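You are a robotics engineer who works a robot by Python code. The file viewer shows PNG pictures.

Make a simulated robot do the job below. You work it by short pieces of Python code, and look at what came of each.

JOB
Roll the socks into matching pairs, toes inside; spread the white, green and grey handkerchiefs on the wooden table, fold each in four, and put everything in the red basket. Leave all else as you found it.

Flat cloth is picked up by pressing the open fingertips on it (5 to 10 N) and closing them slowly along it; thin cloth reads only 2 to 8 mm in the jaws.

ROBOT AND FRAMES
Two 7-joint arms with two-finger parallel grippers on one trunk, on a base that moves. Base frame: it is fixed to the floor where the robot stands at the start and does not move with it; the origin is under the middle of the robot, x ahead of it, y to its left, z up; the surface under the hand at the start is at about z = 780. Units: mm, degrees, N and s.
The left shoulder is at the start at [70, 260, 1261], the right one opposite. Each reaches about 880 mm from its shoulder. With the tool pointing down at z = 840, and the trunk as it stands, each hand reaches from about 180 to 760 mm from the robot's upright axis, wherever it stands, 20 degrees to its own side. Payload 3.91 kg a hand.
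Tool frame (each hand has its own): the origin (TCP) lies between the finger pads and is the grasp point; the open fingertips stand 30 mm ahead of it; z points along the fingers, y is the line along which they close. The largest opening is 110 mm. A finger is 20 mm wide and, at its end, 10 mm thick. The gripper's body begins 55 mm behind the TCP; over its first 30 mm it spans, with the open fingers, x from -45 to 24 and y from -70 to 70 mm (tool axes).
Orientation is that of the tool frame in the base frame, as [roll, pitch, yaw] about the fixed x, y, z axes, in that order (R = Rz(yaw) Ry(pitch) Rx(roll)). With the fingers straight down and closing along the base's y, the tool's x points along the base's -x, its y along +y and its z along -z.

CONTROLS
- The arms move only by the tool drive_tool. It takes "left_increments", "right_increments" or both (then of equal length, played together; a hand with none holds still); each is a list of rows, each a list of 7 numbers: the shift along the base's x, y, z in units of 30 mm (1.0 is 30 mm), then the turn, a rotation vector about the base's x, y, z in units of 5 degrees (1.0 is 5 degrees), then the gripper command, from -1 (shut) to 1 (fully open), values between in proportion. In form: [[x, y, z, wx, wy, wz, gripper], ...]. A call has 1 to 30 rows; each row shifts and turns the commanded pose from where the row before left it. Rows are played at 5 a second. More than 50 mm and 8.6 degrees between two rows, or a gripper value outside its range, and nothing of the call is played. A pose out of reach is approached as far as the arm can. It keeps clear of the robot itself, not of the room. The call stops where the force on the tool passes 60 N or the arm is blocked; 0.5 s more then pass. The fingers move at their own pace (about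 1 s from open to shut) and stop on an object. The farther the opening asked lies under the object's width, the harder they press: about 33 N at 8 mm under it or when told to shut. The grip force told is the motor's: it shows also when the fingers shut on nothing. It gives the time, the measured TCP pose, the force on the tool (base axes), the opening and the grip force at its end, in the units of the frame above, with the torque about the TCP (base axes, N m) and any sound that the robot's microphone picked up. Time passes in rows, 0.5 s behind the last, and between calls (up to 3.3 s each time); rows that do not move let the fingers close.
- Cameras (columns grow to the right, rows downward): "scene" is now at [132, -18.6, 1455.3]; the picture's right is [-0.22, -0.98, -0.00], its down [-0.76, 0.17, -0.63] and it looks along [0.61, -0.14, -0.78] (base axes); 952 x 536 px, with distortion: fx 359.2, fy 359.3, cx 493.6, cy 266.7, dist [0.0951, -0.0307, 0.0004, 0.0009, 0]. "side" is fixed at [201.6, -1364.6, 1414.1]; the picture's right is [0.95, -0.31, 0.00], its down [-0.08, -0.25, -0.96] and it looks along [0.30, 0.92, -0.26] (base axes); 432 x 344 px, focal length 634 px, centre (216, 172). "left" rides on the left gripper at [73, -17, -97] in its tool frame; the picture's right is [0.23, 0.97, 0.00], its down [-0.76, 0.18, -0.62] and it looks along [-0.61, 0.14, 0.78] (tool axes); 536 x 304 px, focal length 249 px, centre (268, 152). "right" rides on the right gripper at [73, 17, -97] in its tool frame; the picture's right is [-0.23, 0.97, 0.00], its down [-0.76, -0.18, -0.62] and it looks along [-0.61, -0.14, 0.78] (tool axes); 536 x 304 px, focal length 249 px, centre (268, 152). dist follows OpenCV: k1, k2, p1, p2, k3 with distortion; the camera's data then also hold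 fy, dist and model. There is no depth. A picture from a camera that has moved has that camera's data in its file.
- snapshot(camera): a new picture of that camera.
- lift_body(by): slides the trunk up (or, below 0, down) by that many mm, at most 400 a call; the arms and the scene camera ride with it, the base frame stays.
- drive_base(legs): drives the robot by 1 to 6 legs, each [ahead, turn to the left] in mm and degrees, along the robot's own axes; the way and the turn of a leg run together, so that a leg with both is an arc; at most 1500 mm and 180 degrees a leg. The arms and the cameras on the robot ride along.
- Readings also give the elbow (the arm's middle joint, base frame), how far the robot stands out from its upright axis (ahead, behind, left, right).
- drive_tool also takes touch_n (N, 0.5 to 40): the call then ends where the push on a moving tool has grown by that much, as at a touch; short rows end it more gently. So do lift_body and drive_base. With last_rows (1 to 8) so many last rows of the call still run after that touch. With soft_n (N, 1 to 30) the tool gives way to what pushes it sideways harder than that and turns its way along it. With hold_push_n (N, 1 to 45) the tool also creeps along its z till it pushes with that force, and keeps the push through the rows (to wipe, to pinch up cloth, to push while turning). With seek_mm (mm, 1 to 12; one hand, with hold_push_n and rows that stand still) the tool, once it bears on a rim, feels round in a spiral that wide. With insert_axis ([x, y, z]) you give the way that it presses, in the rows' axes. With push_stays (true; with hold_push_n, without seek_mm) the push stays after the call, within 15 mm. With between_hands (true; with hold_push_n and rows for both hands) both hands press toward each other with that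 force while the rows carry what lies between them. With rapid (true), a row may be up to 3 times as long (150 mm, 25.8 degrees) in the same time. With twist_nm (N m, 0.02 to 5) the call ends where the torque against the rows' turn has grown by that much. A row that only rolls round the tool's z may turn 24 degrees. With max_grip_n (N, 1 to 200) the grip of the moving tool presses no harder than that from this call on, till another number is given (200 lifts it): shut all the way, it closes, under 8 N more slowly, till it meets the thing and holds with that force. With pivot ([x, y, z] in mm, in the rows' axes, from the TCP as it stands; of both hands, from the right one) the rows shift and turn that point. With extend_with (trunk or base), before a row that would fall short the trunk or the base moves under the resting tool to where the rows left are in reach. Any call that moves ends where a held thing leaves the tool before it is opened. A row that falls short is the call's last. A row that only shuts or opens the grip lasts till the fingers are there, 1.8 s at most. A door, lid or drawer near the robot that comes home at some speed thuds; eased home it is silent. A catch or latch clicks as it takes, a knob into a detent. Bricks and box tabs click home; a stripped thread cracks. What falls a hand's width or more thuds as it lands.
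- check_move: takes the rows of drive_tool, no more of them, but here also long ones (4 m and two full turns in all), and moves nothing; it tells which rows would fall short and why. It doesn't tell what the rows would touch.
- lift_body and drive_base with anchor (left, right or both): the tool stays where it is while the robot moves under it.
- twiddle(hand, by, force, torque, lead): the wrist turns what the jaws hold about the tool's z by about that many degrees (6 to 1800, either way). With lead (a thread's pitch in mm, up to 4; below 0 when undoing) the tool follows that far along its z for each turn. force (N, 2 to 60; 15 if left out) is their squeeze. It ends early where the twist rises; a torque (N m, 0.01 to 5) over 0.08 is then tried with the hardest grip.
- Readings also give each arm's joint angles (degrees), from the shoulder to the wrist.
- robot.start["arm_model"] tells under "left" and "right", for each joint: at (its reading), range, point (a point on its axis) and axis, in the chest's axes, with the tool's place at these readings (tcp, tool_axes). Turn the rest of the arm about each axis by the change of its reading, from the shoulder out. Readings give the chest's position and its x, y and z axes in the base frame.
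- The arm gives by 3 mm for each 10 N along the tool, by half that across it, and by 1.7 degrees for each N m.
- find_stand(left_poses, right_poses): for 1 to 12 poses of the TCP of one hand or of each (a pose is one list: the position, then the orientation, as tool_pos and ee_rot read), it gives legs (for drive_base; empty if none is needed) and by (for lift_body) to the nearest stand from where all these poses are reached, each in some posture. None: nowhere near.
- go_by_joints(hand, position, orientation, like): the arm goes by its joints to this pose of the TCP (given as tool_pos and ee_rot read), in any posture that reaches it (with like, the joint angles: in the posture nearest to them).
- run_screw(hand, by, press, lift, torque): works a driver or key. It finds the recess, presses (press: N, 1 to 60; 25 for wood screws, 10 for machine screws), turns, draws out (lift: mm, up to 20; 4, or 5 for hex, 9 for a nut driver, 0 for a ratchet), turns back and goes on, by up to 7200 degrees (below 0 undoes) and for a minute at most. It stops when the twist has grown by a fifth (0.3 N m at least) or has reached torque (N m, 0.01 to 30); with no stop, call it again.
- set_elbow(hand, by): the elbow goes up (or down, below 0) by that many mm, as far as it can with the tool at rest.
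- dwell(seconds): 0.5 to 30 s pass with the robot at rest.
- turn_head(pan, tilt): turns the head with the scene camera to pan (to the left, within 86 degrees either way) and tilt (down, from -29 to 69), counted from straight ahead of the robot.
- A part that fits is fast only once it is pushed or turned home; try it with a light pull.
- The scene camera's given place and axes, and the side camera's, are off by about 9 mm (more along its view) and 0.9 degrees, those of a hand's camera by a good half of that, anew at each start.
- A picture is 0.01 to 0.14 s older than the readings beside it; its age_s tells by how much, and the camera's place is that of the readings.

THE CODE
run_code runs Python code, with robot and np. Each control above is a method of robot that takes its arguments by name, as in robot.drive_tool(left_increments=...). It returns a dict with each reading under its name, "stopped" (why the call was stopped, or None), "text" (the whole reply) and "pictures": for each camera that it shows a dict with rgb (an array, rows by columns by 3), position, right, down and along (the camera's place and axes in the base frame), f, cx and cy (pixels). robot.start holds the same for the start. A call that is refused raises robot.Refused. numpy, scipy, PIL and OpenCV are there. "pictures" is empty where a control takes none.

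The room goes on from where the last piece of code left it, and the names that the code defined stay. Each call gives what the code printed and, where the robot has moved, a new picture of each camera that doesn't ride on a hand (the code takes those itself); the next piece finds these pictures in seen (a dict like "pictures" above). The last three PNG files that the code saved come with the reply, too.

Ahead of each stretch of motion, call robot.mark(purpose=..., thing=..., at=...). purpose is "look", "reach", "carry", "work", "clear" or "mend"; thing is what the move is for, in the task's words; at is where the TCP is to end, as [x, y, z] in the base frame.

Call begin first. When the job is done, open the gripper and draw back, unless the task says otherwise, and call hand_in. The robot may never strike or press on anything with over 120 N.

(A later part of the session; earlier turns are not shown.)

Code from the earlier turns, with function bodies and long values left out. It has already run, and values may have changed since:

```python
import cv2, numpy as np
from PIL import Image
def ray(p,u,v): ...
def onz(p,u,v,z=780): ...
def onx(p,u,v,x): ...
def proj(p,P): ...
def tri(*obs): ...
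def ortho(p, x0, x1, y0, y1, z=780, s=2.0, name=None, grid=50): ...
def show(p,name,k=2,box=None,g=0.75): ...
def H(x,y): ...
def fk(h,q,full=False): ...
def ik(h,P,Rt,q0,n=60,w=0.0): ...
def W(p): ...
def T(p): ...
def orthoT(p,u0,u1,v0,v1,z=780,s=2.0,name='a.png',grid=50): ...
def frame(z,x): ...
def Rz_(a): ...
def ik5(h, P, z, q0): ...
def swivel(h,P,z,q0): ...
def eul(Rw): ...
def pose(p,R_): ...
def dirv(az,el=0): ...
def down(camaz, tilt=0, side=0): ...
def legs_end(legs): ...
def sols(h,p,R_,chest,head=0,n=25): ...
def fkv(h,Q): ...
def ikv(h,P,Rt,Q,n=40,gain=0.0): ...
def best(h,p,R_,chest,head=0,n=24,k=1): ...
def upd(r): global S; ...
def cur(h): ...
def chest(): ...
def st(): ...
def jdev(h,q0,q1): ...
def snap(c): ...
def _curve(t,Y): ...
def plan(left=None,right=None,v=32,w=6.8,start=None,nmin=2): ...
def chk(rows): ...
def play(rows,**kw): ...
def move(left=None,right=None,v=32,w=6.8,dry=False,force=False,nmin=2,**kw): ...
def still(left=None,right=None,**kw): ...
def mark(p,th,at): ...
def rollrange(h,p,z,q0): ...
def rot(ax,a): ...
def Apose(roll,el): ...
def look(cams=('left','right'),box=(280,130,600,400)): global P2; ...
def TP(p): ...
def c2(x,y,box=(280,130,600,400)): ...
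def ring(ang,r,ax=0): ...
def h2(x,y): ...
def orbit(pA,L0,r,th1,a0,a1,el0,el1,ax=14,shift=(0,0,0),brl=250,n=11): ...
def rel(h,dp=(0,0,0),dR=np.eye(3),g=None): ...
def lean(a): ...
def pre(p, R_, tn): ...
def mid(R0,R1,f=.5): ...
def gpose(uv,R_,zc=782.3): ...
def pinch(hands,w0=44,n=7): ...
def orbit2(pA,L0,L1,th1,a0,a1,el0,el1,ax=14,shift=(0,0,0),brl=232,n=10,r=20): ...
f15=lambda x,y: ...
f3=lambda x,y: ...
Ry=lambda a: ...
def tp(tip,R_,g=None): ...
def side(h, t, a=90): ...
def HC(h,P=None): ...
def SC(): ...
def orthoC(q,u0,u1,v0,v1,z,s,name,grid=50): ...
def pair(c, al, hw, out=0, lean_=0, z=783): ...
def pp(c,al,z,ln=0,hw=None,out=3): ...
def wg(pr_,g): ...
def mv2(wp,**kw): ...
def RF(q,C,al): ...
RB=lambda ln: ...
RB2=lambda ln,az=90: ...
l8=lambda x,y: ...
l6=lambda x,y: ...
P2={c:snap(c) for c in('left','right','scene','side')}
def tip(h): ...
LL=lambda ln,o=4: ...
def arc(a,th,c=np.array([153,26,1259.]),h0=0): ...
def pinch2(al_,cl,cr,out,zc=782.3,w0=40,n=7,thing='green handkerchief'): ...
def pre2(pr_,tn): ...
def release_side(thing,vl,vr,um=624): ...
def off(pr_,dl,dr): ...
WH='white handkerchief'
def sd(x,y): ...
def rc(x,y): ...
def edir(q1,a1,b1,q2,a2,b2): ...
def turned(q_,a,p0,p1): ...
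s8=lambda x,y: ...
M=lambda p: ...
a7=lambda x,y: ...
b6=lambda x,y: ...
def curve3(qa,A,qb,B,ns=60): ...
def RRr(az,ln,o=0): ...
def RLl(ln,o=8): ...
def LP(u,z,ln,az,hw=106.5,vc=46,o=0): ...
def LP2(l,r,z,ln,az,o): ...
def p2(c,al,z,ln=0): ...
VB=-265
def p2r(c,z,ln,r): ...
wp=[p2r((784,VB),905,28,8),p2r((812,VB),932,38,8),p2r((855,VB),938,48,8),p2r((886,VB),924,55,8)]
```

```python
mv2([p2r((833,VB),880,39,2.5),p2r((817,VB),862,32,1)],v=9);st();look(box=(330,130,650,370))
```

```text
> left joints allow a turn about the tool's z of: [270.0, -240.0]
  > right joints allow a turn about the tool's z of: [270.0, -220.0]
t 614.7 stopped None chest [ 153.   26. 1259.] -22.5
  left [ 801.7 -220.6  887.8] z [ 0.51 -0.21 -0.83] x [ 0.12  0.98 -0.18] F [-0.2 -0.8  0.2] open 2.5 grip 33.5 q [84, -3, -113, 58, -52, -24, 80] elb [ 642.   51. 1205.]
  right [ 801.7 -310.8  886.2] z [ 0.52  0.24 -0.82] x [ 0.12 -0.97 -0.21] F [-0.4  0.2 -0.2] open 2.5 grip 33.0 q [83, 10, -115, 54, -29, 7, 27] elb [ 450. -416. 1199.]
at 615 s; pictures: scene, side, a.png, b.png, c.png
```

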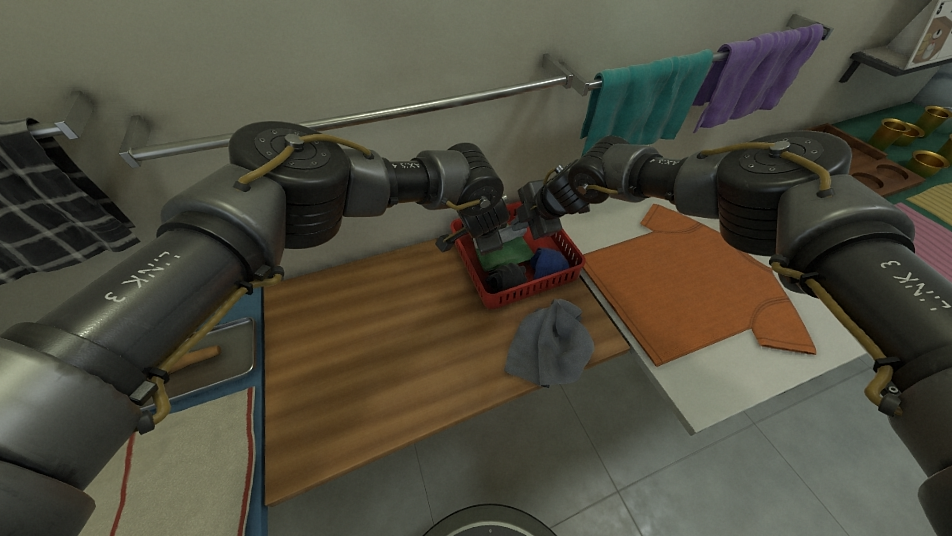

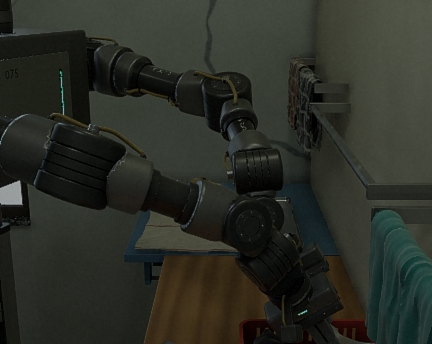

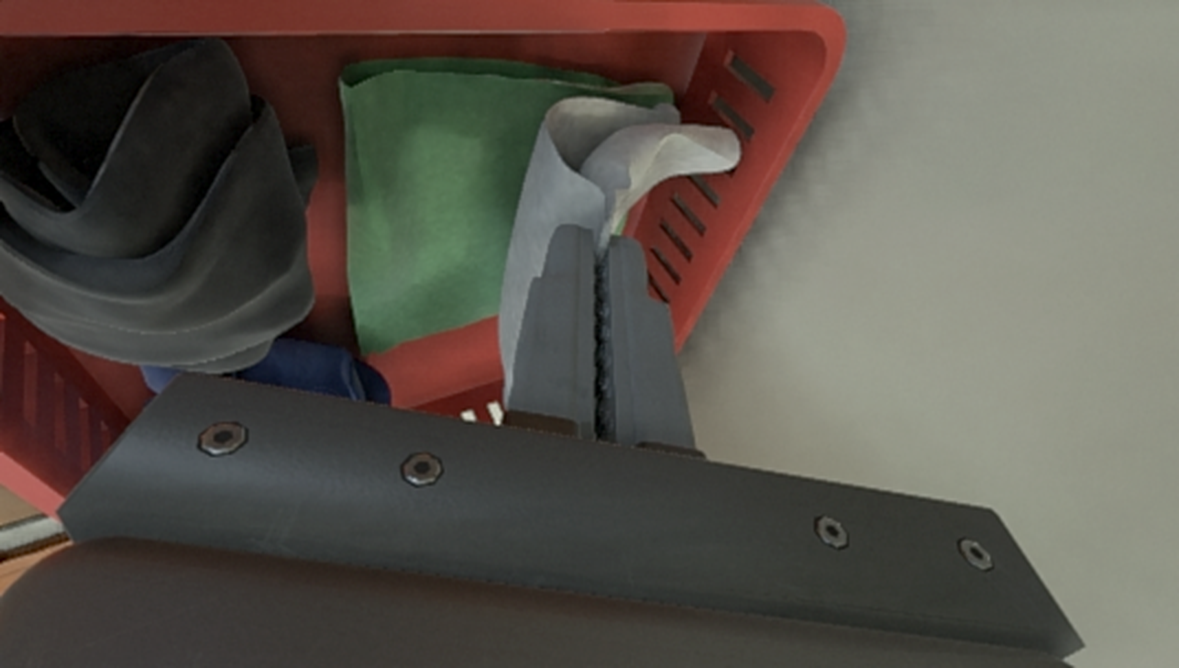

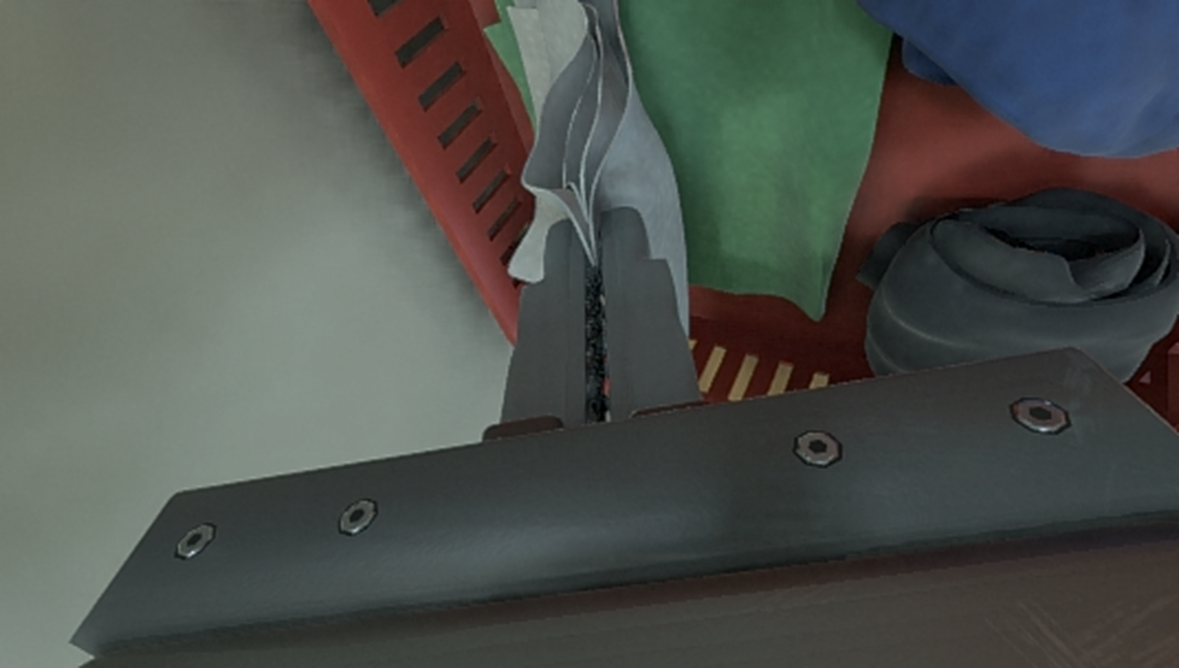

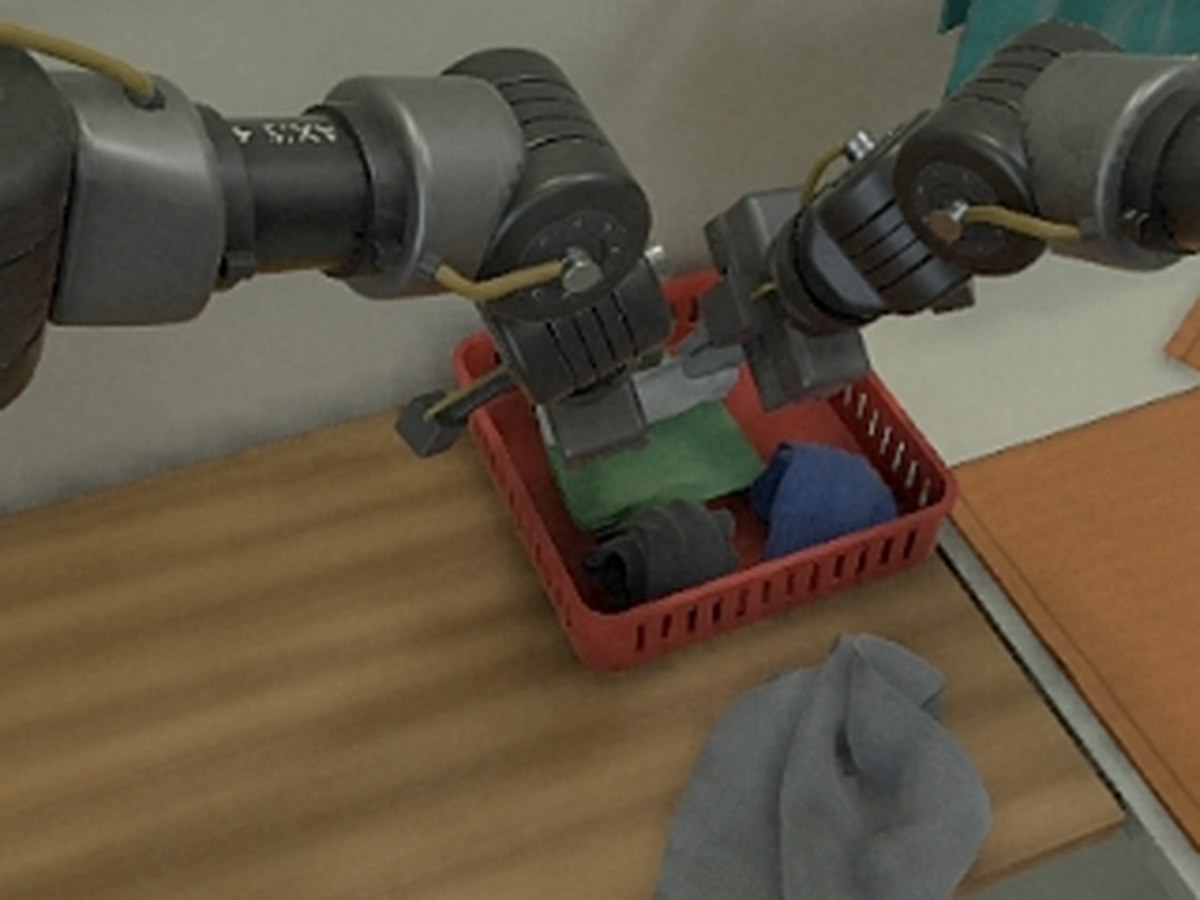

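```python
mv2([p2r((801,VB),843,25,0),p2r((786,VB),820,18,0)],v=9);st();look(box=(330,130,650,370))
```

```text
> left joints allow a turn about the tool's z of: [270.0, -220.0]
  > right joints allow a turn about the tool's z of: [180.0, -220.0]
t 616.4 stopped None chest [ 153.   26. 1259.] -22.5
  left [ 776.3 -219.9  848. ] z [ 0.3  -0.23 -0.92] x [ 0.07  0.97 -0.22] F [-0.4 -0.6  0.1] open 2.5 grip 32.9 q [79, -3, -109, 51, -52, -12, 76] elb [ 636.   52. 1180.]
  right [ 776.6 -310.3  847.7] z [ 0.3   0.22 -0.93] x [ 0.08 -0.97 -0.21] F [-0.1  0.4 -0.1] open 2.5 grip 33.2 q [81, 1, -120, 38, -40, 21, 27] elb [ 469. -365. 1184.]
at 616 s; pictures: scene, side, a.png, b.png, c.png
```

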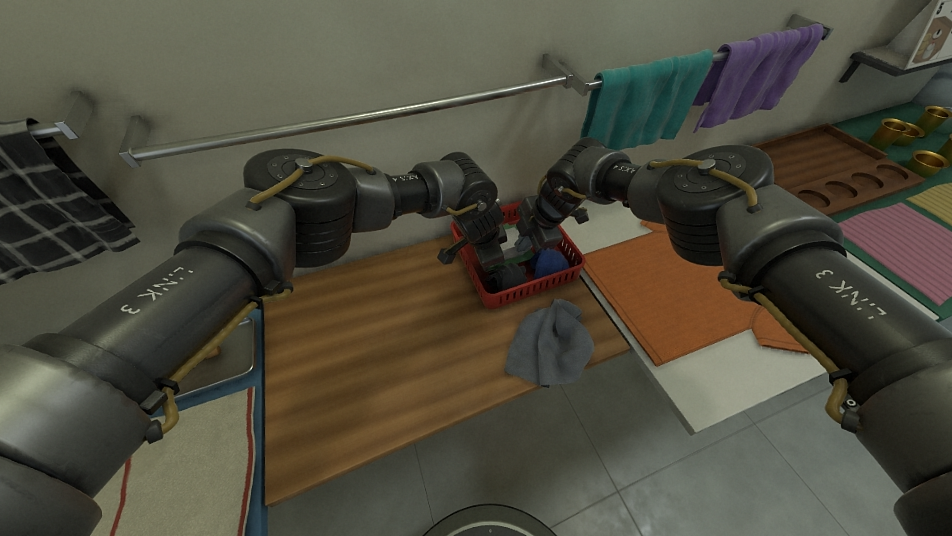

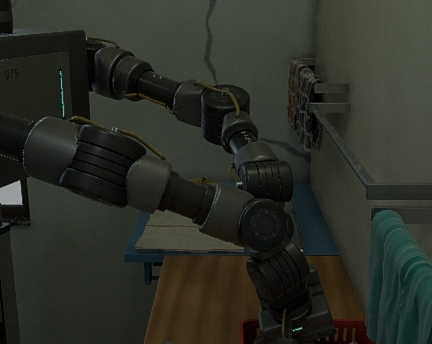

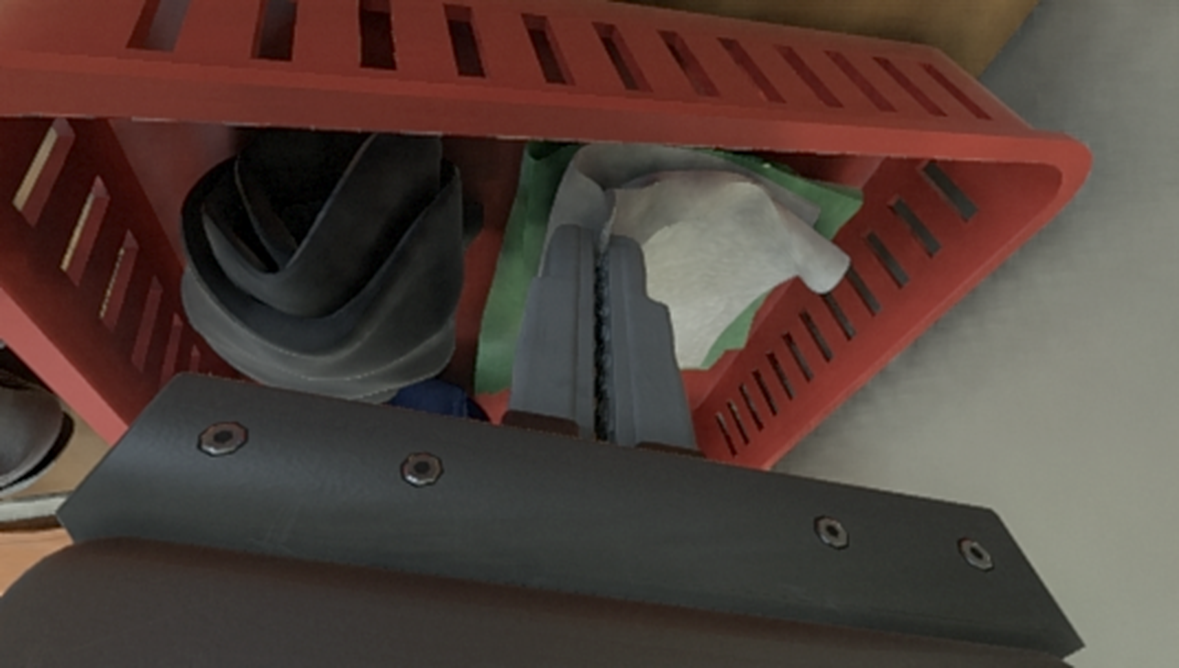

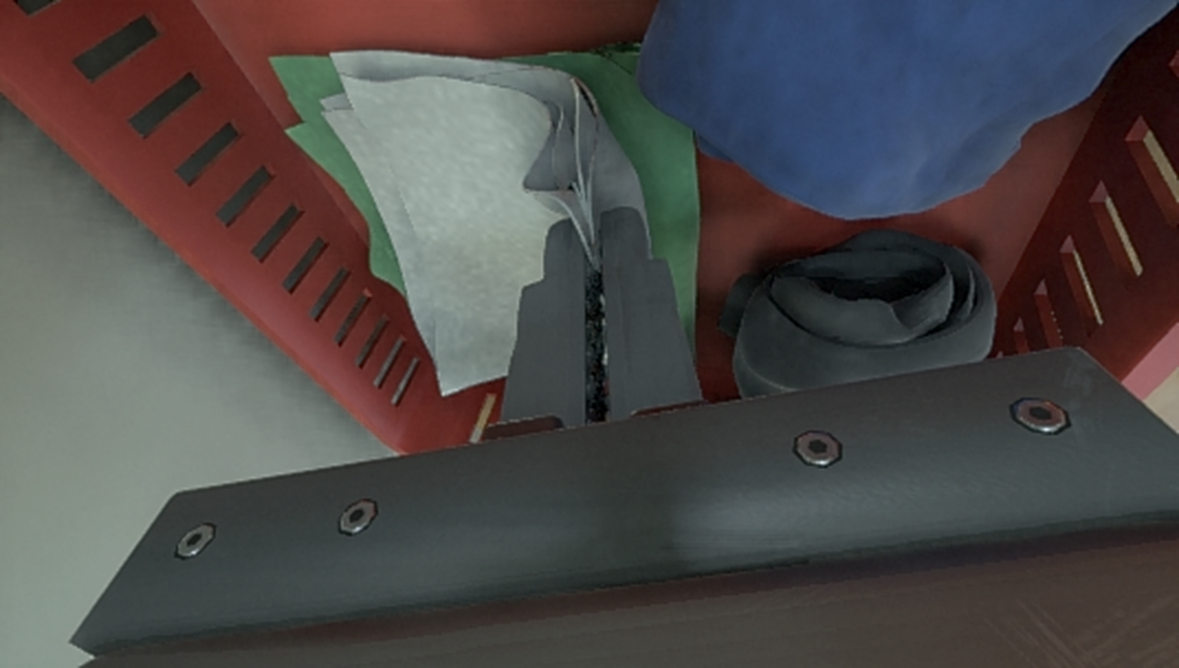

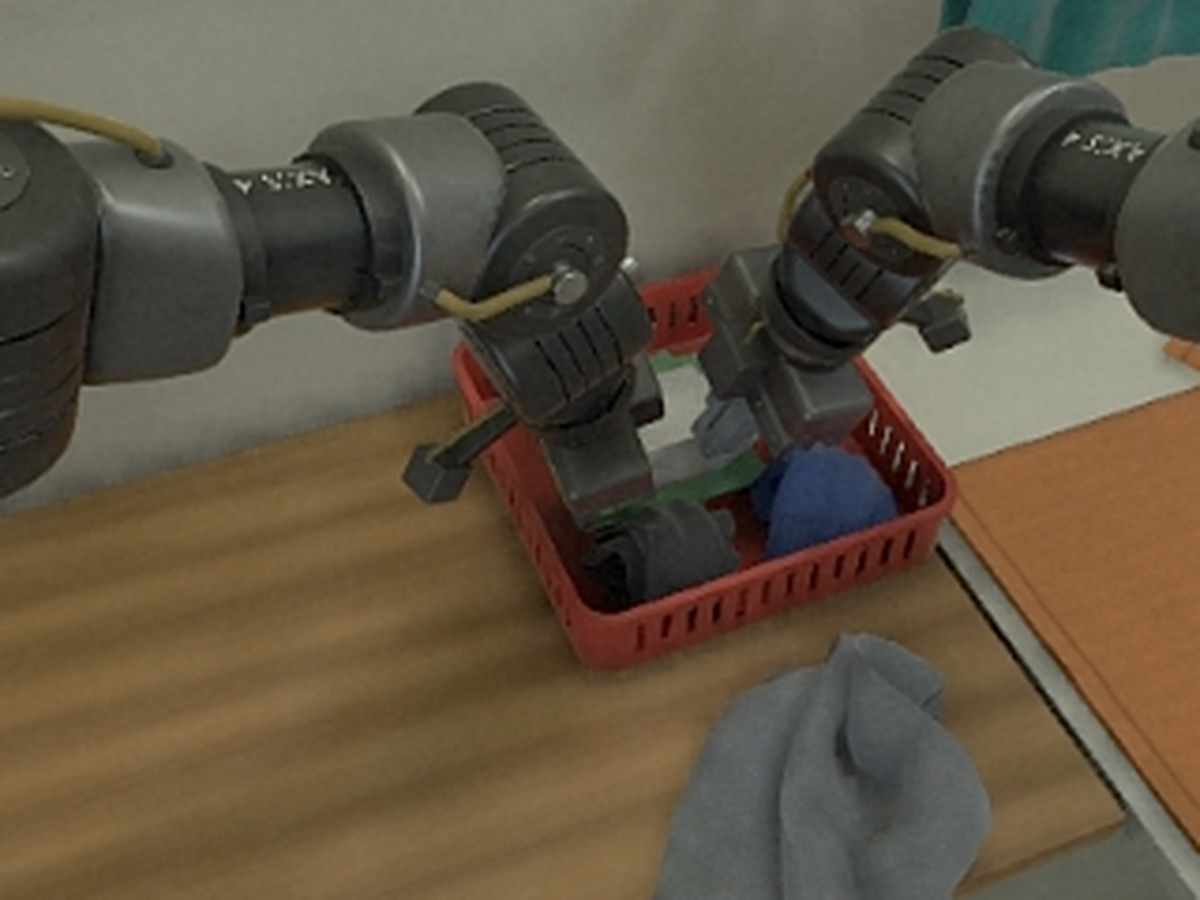

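```python
mark('clear','white handkerchief',(765,VB,935))
mv2([wg(p2((783,VB),0,815,17),11),wg(p2((777,VB),0,819,15),18),wg(p2((767,VB),0,836,13),20)],v=7);st()
mv2([wg(p2((766,VB),0,862,13),20),wg(pair((770,VB),0,58,10,14,905),22)],v=18);st();look(box=(330,130,650,370))
```

```text
> left joints allow a turn about the tool's z of: [280.0, -210.0]
  > right joints allow a turn about the tool's z of: [180.0, -220.0]
t 618.1 stopped None chest [ 153.   26. 1259.] -22.5
  left [ 760.3 -219.6  864.8] z [ 0.22 -0.22 -0.95] x [ 0.05  0.98 -0.21] F [-0.3 -0.   0.3] open 18.3 grip 0.1 q [82, -3, -108, 54, -56, -7, 79] elb [ 640.   52. 1195.]
  right [ 760.6 -310.7  863.9] z [ 0.22  0.22 -0.95] x [ 0.05 -0.98 -0.22] F [-0.  -0.5  0.1] open 18.6 grip 0.1 q [84, 1, -120, 41, -46, 24, 28] elb [ 471. -367. 1201.]
  > left joints allow a turn about the tool's z of: [280.0, -110.0]
  > right joints allow a turn about the tool's z of: [180.0, -220.0]
t 619.7 stopped None chest [ 153.   25. 1258.] -22.5
  left [ 763.7 -201.6  933.5] z [ 0.23 -0.18 -0.96] x [ 0.04  0.98 -0.17] F [-0.3  0.2  0.2] open 21.4 grip 0.1 q [88, 0, -104, 62, -65, -7, 84] elb [ 655.   69. 1241.]
  right [ 762.6 -328.3  934.1] z [ 0.23  0.18 -0.96] x [ 0.04 -0.98 -0.17] F [-0.1 -0.4 -0.4] open 21.4 grip 0.0 q [92, 5, -119, 50, -50, 22, 31] elb [ 466. -391. 1257.]
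at 620 s; pictures: scene, side, a.png, b.png, c.png
```

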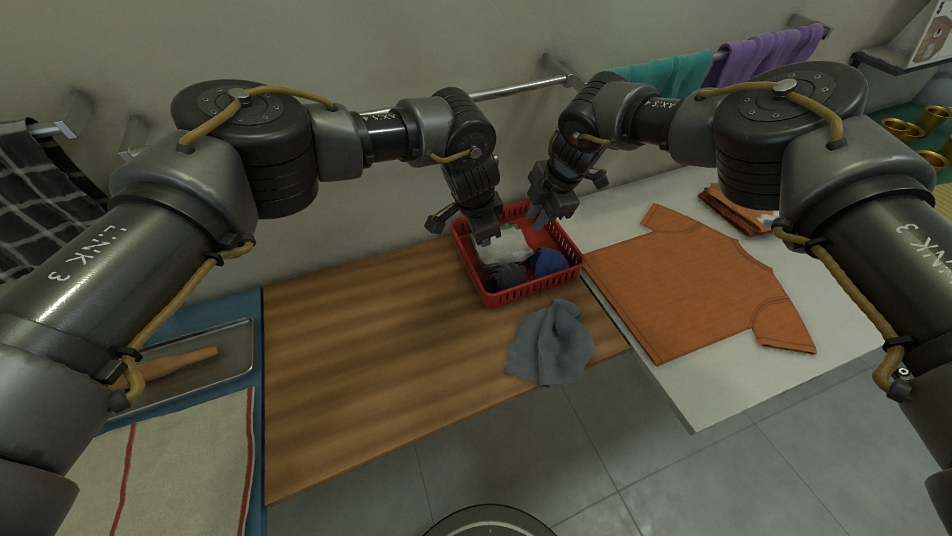

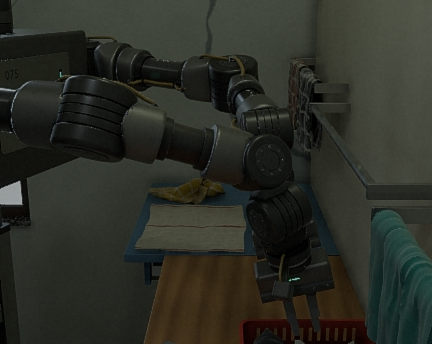

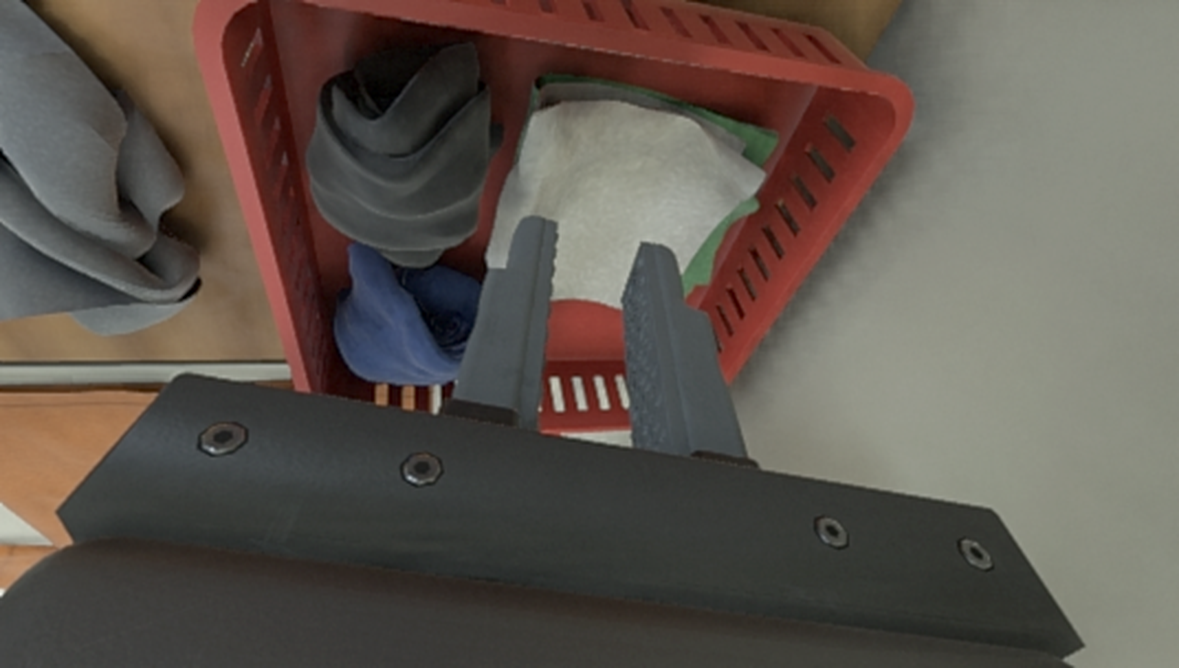

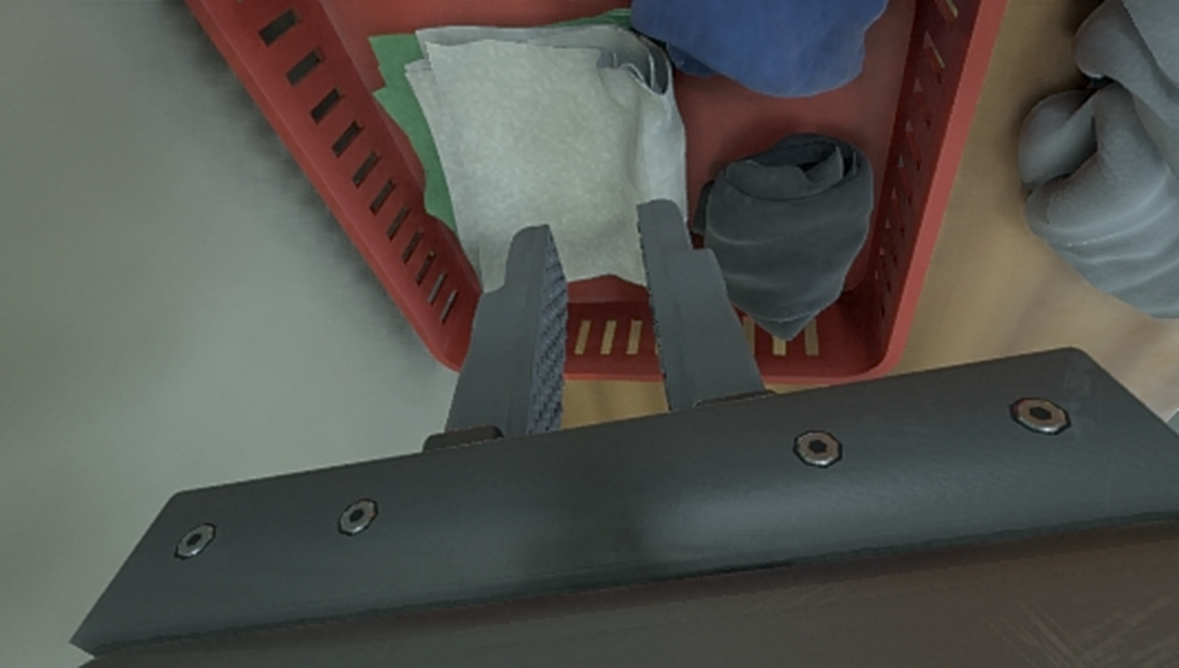

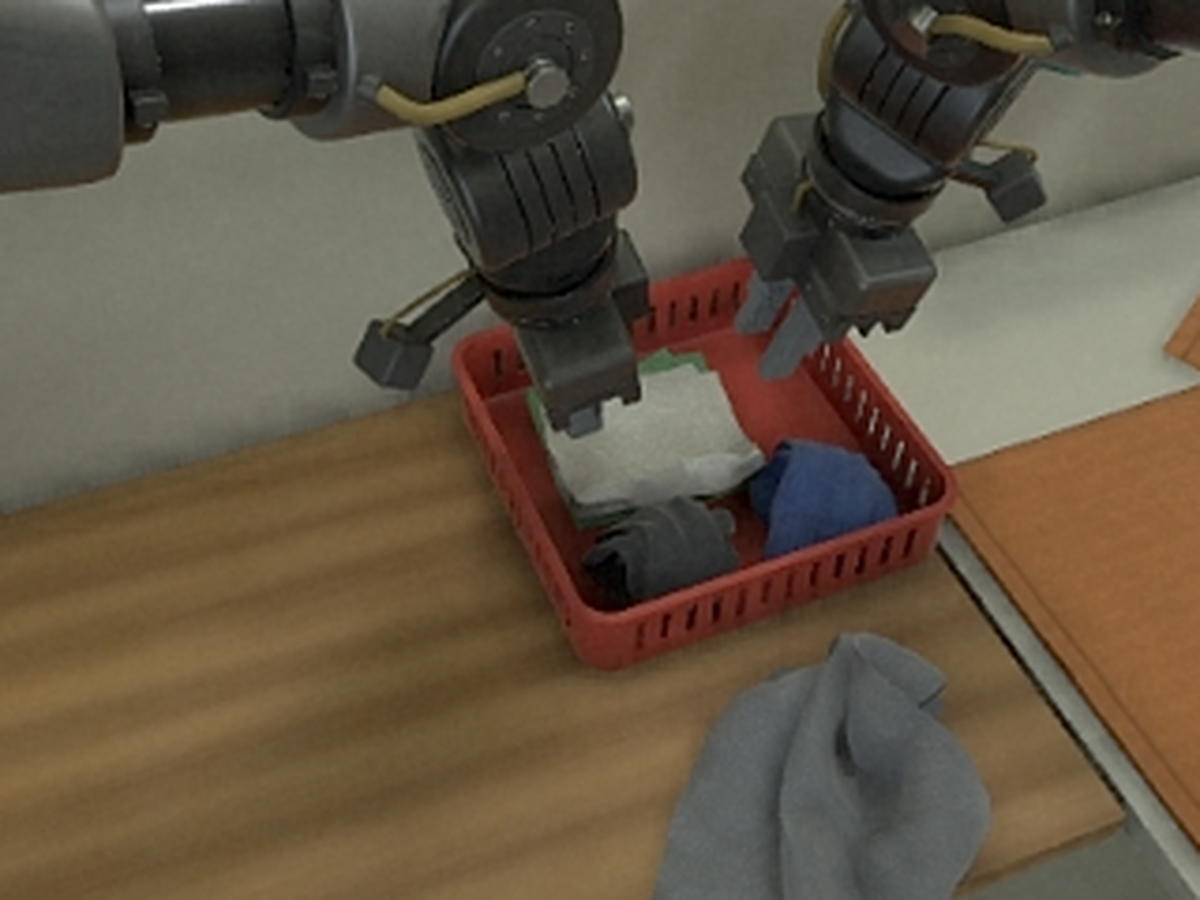

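```python
show(P2['right'],'a.png',6,(160,0,340,150));show(P2['left'],'b.png',6,(200,20,380,160))
show(P2['scene'],'c.png',9,(490,285,610,400))
```

```text
at 620 s; pictures: a.png, b.png, c.png
```

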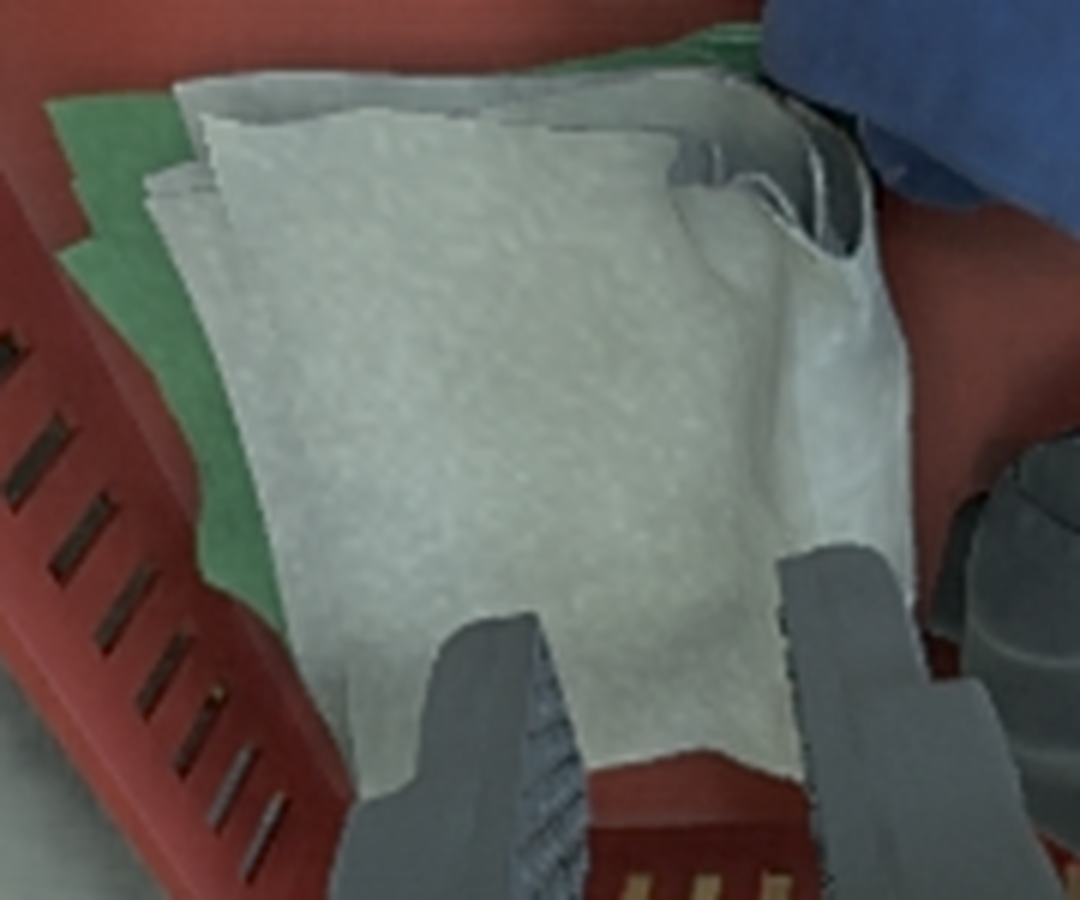

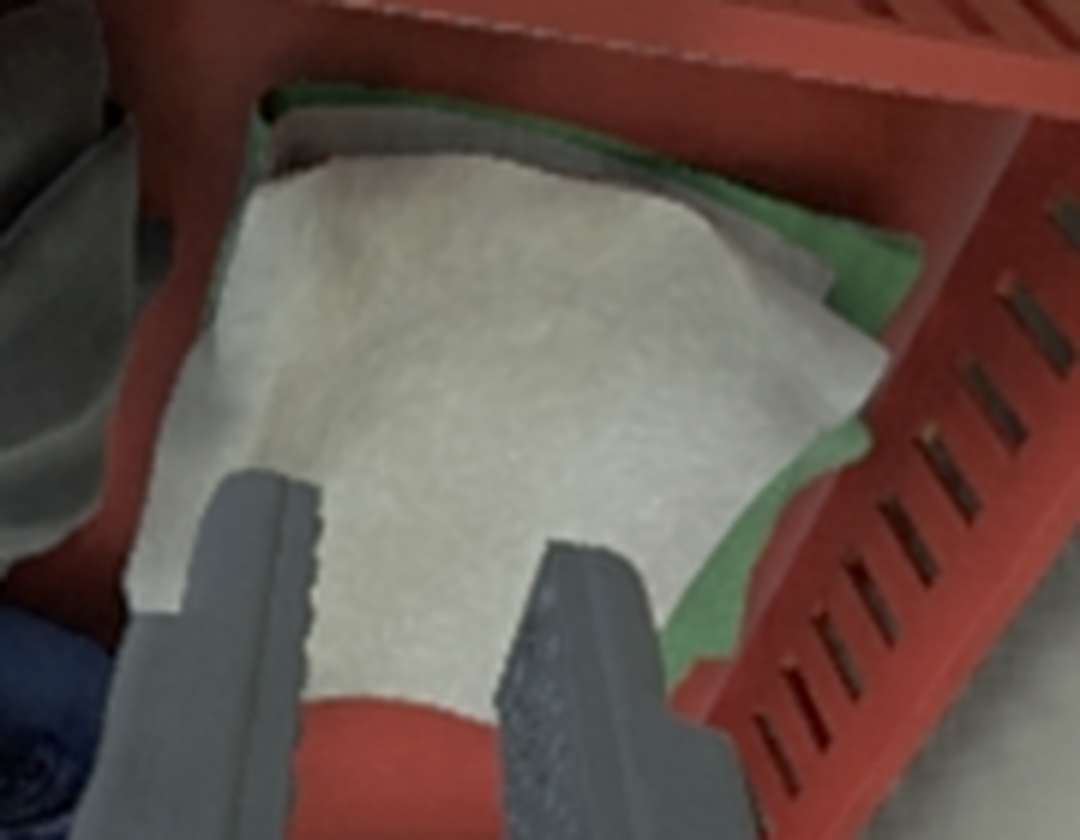

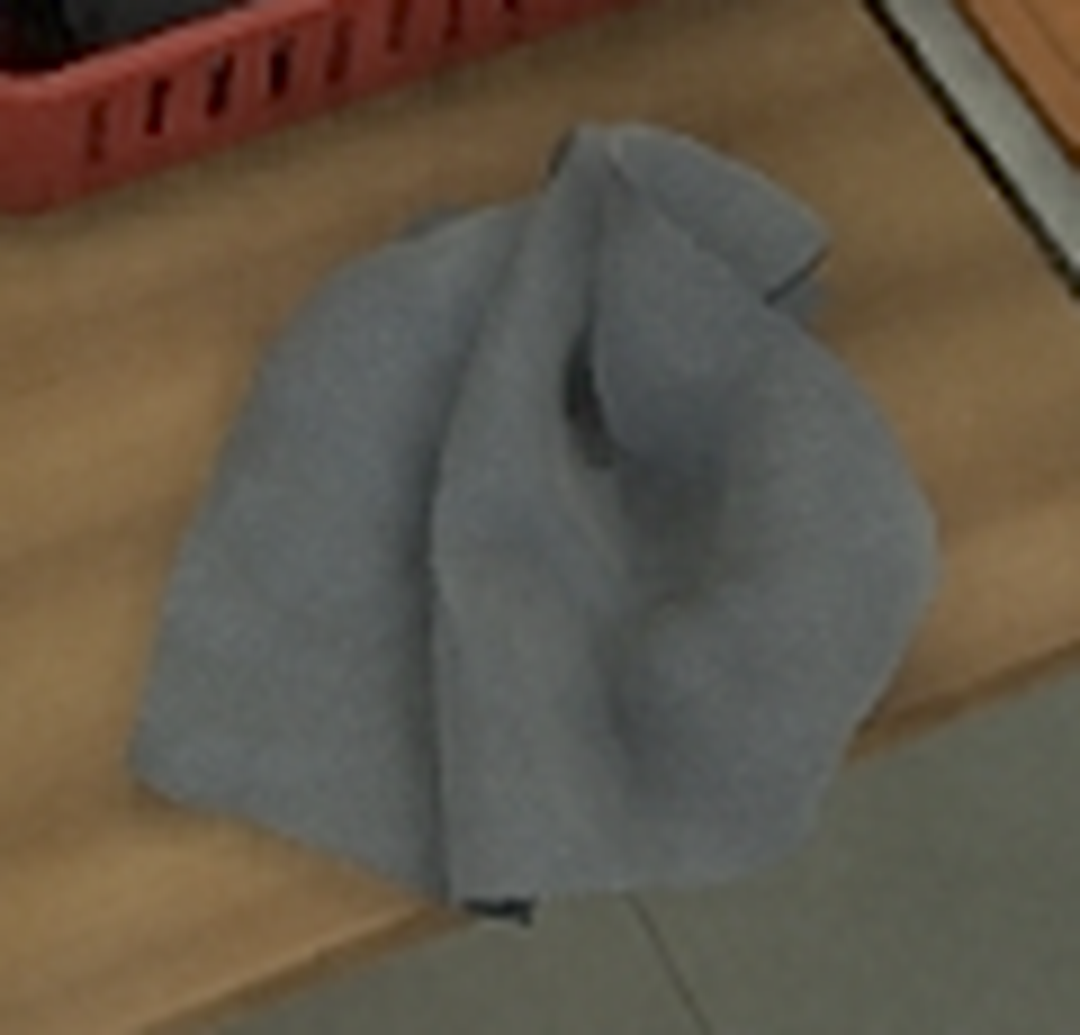

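```python
acc=np.mean([snap('scene')['rgb'].astype(float) for i in range(8)],0)
q=SC();q['rgb']=acc.astype(np.uint8)
ortho(q,420,680,-400,-120,785,4,'a.png',20)
x=acc[285:400,490:610];x=np.clip((x-45)/(125-45),0,1)*255
Image.fromarray(x.astype(np.uint8)).resize((1080,1035),Image.LANCZOS).save('b.png')
show(P2['side'],'c.png',3)
```

```text
at 620 s; pictures: a.png, b.png, c.png
```

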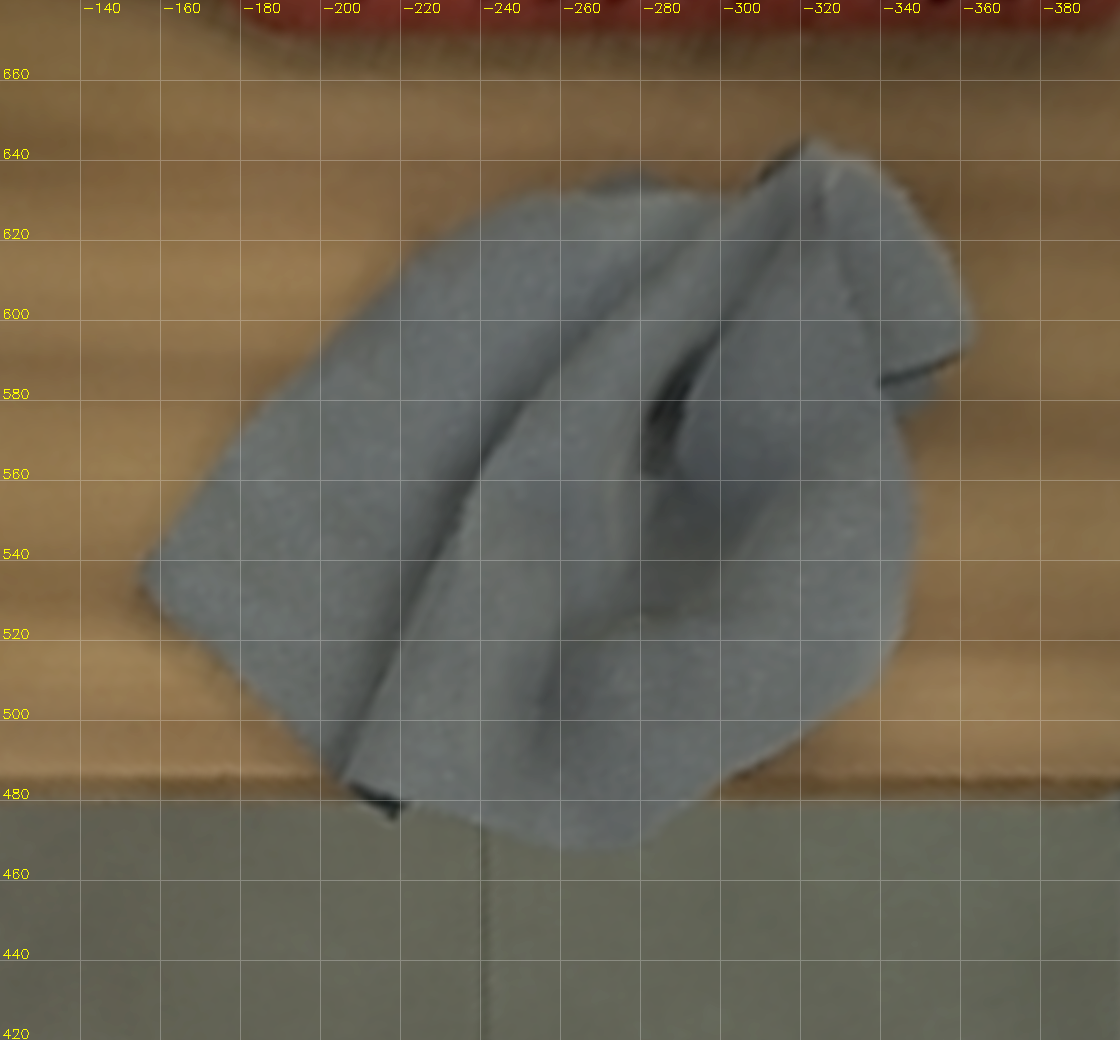

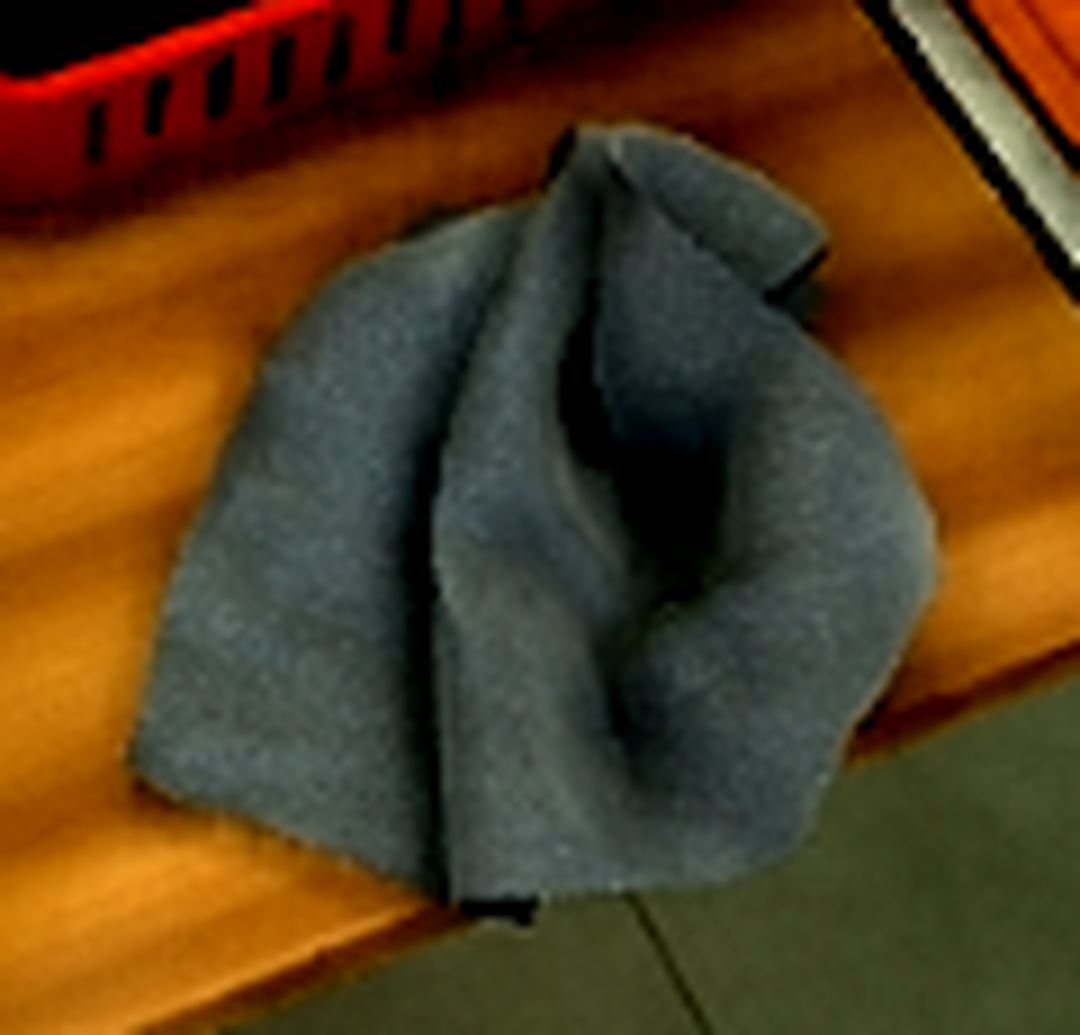

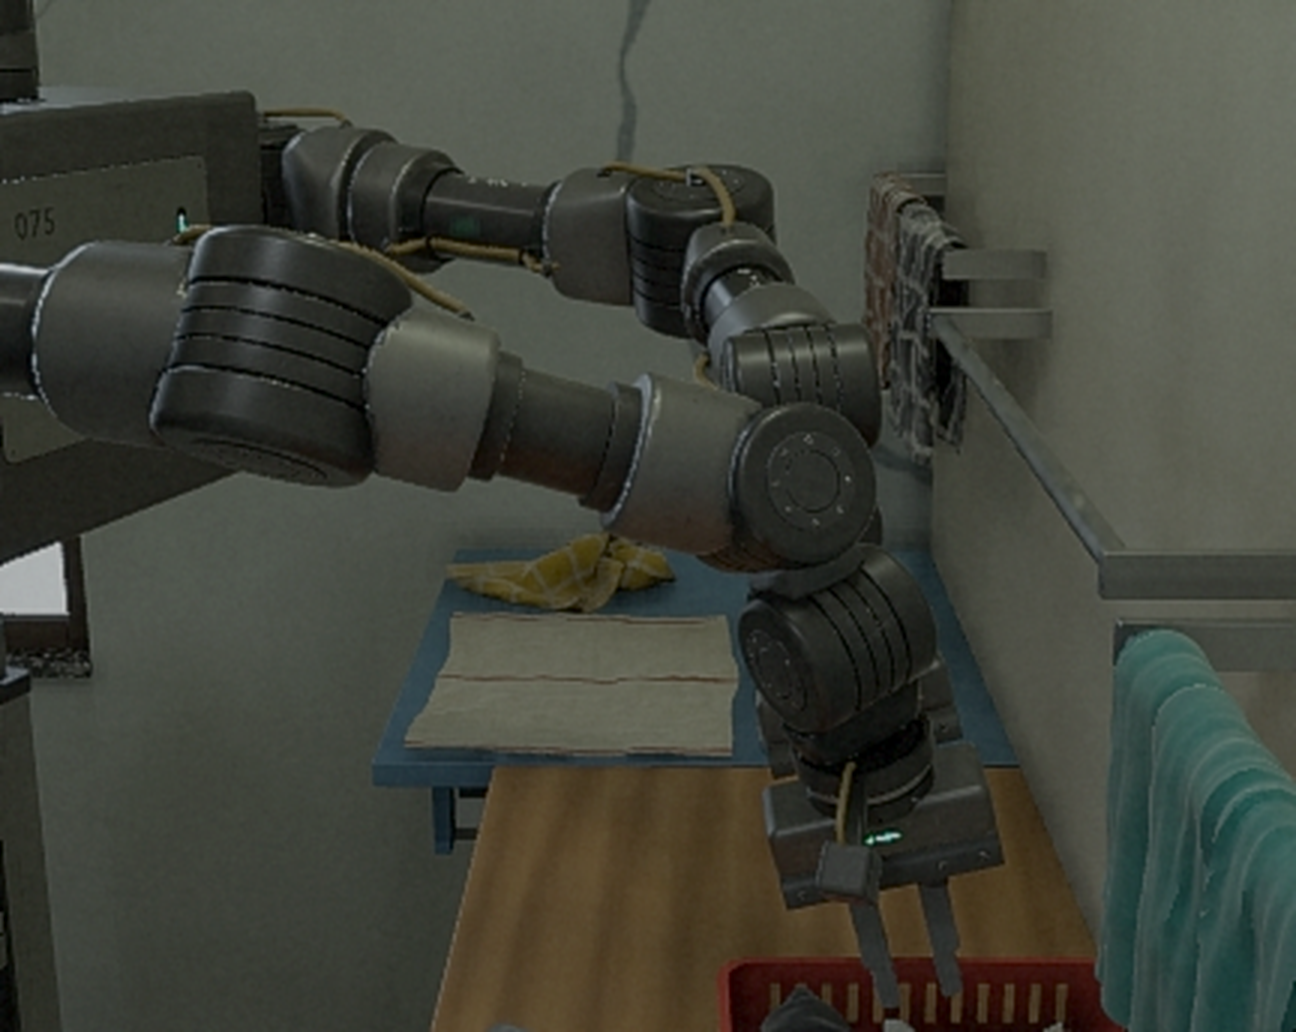

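```python
mark('reach','grey handkerchief',(535,-165,900))
L=[tp((690,-185,912),down(88,6),28),tp((555,-150,885),down(75,3),32)]
R=[tp((690,-335,912),down(-92,6),28),tp((545,-345,900),down(-105,3),32)]
move(left=L,right=R,v=30);st();look(box=(380,200,700,440))
```

```text
> left joints allow a turn about the tool's z of: [290.0, -70.0]
  > right joints allow a turn about the tool's z of: [100.0, -250.0]
t 621.8 stopped None chest [ 153.   26. 1261.] -22.4
  left [ 554.6 -148.5  915.1] z [-0.01 -0.05 -1.  ] x [ 0.25  0.97 -0.05] F [-0.1  0.4  0.6] open 30.4 grip 0.0 q [90, 0, -107, 99, -70, -4, 107] elb [ 654.   65. 1252.]
  right [ 544.6 -346.6  929.8] z [ 0.01  0.05 -1.  ] x [-0.26 -0.96 -0.06] F [ 0.3 -0.1 -0.1] open 30.4 grip 0.1 q [95, 28, -113, 103, -66, 1, 67] elb [ 382. -513. 1280.]
at 622 s; pictures: scene, side, a.png, b.png, c.png
```

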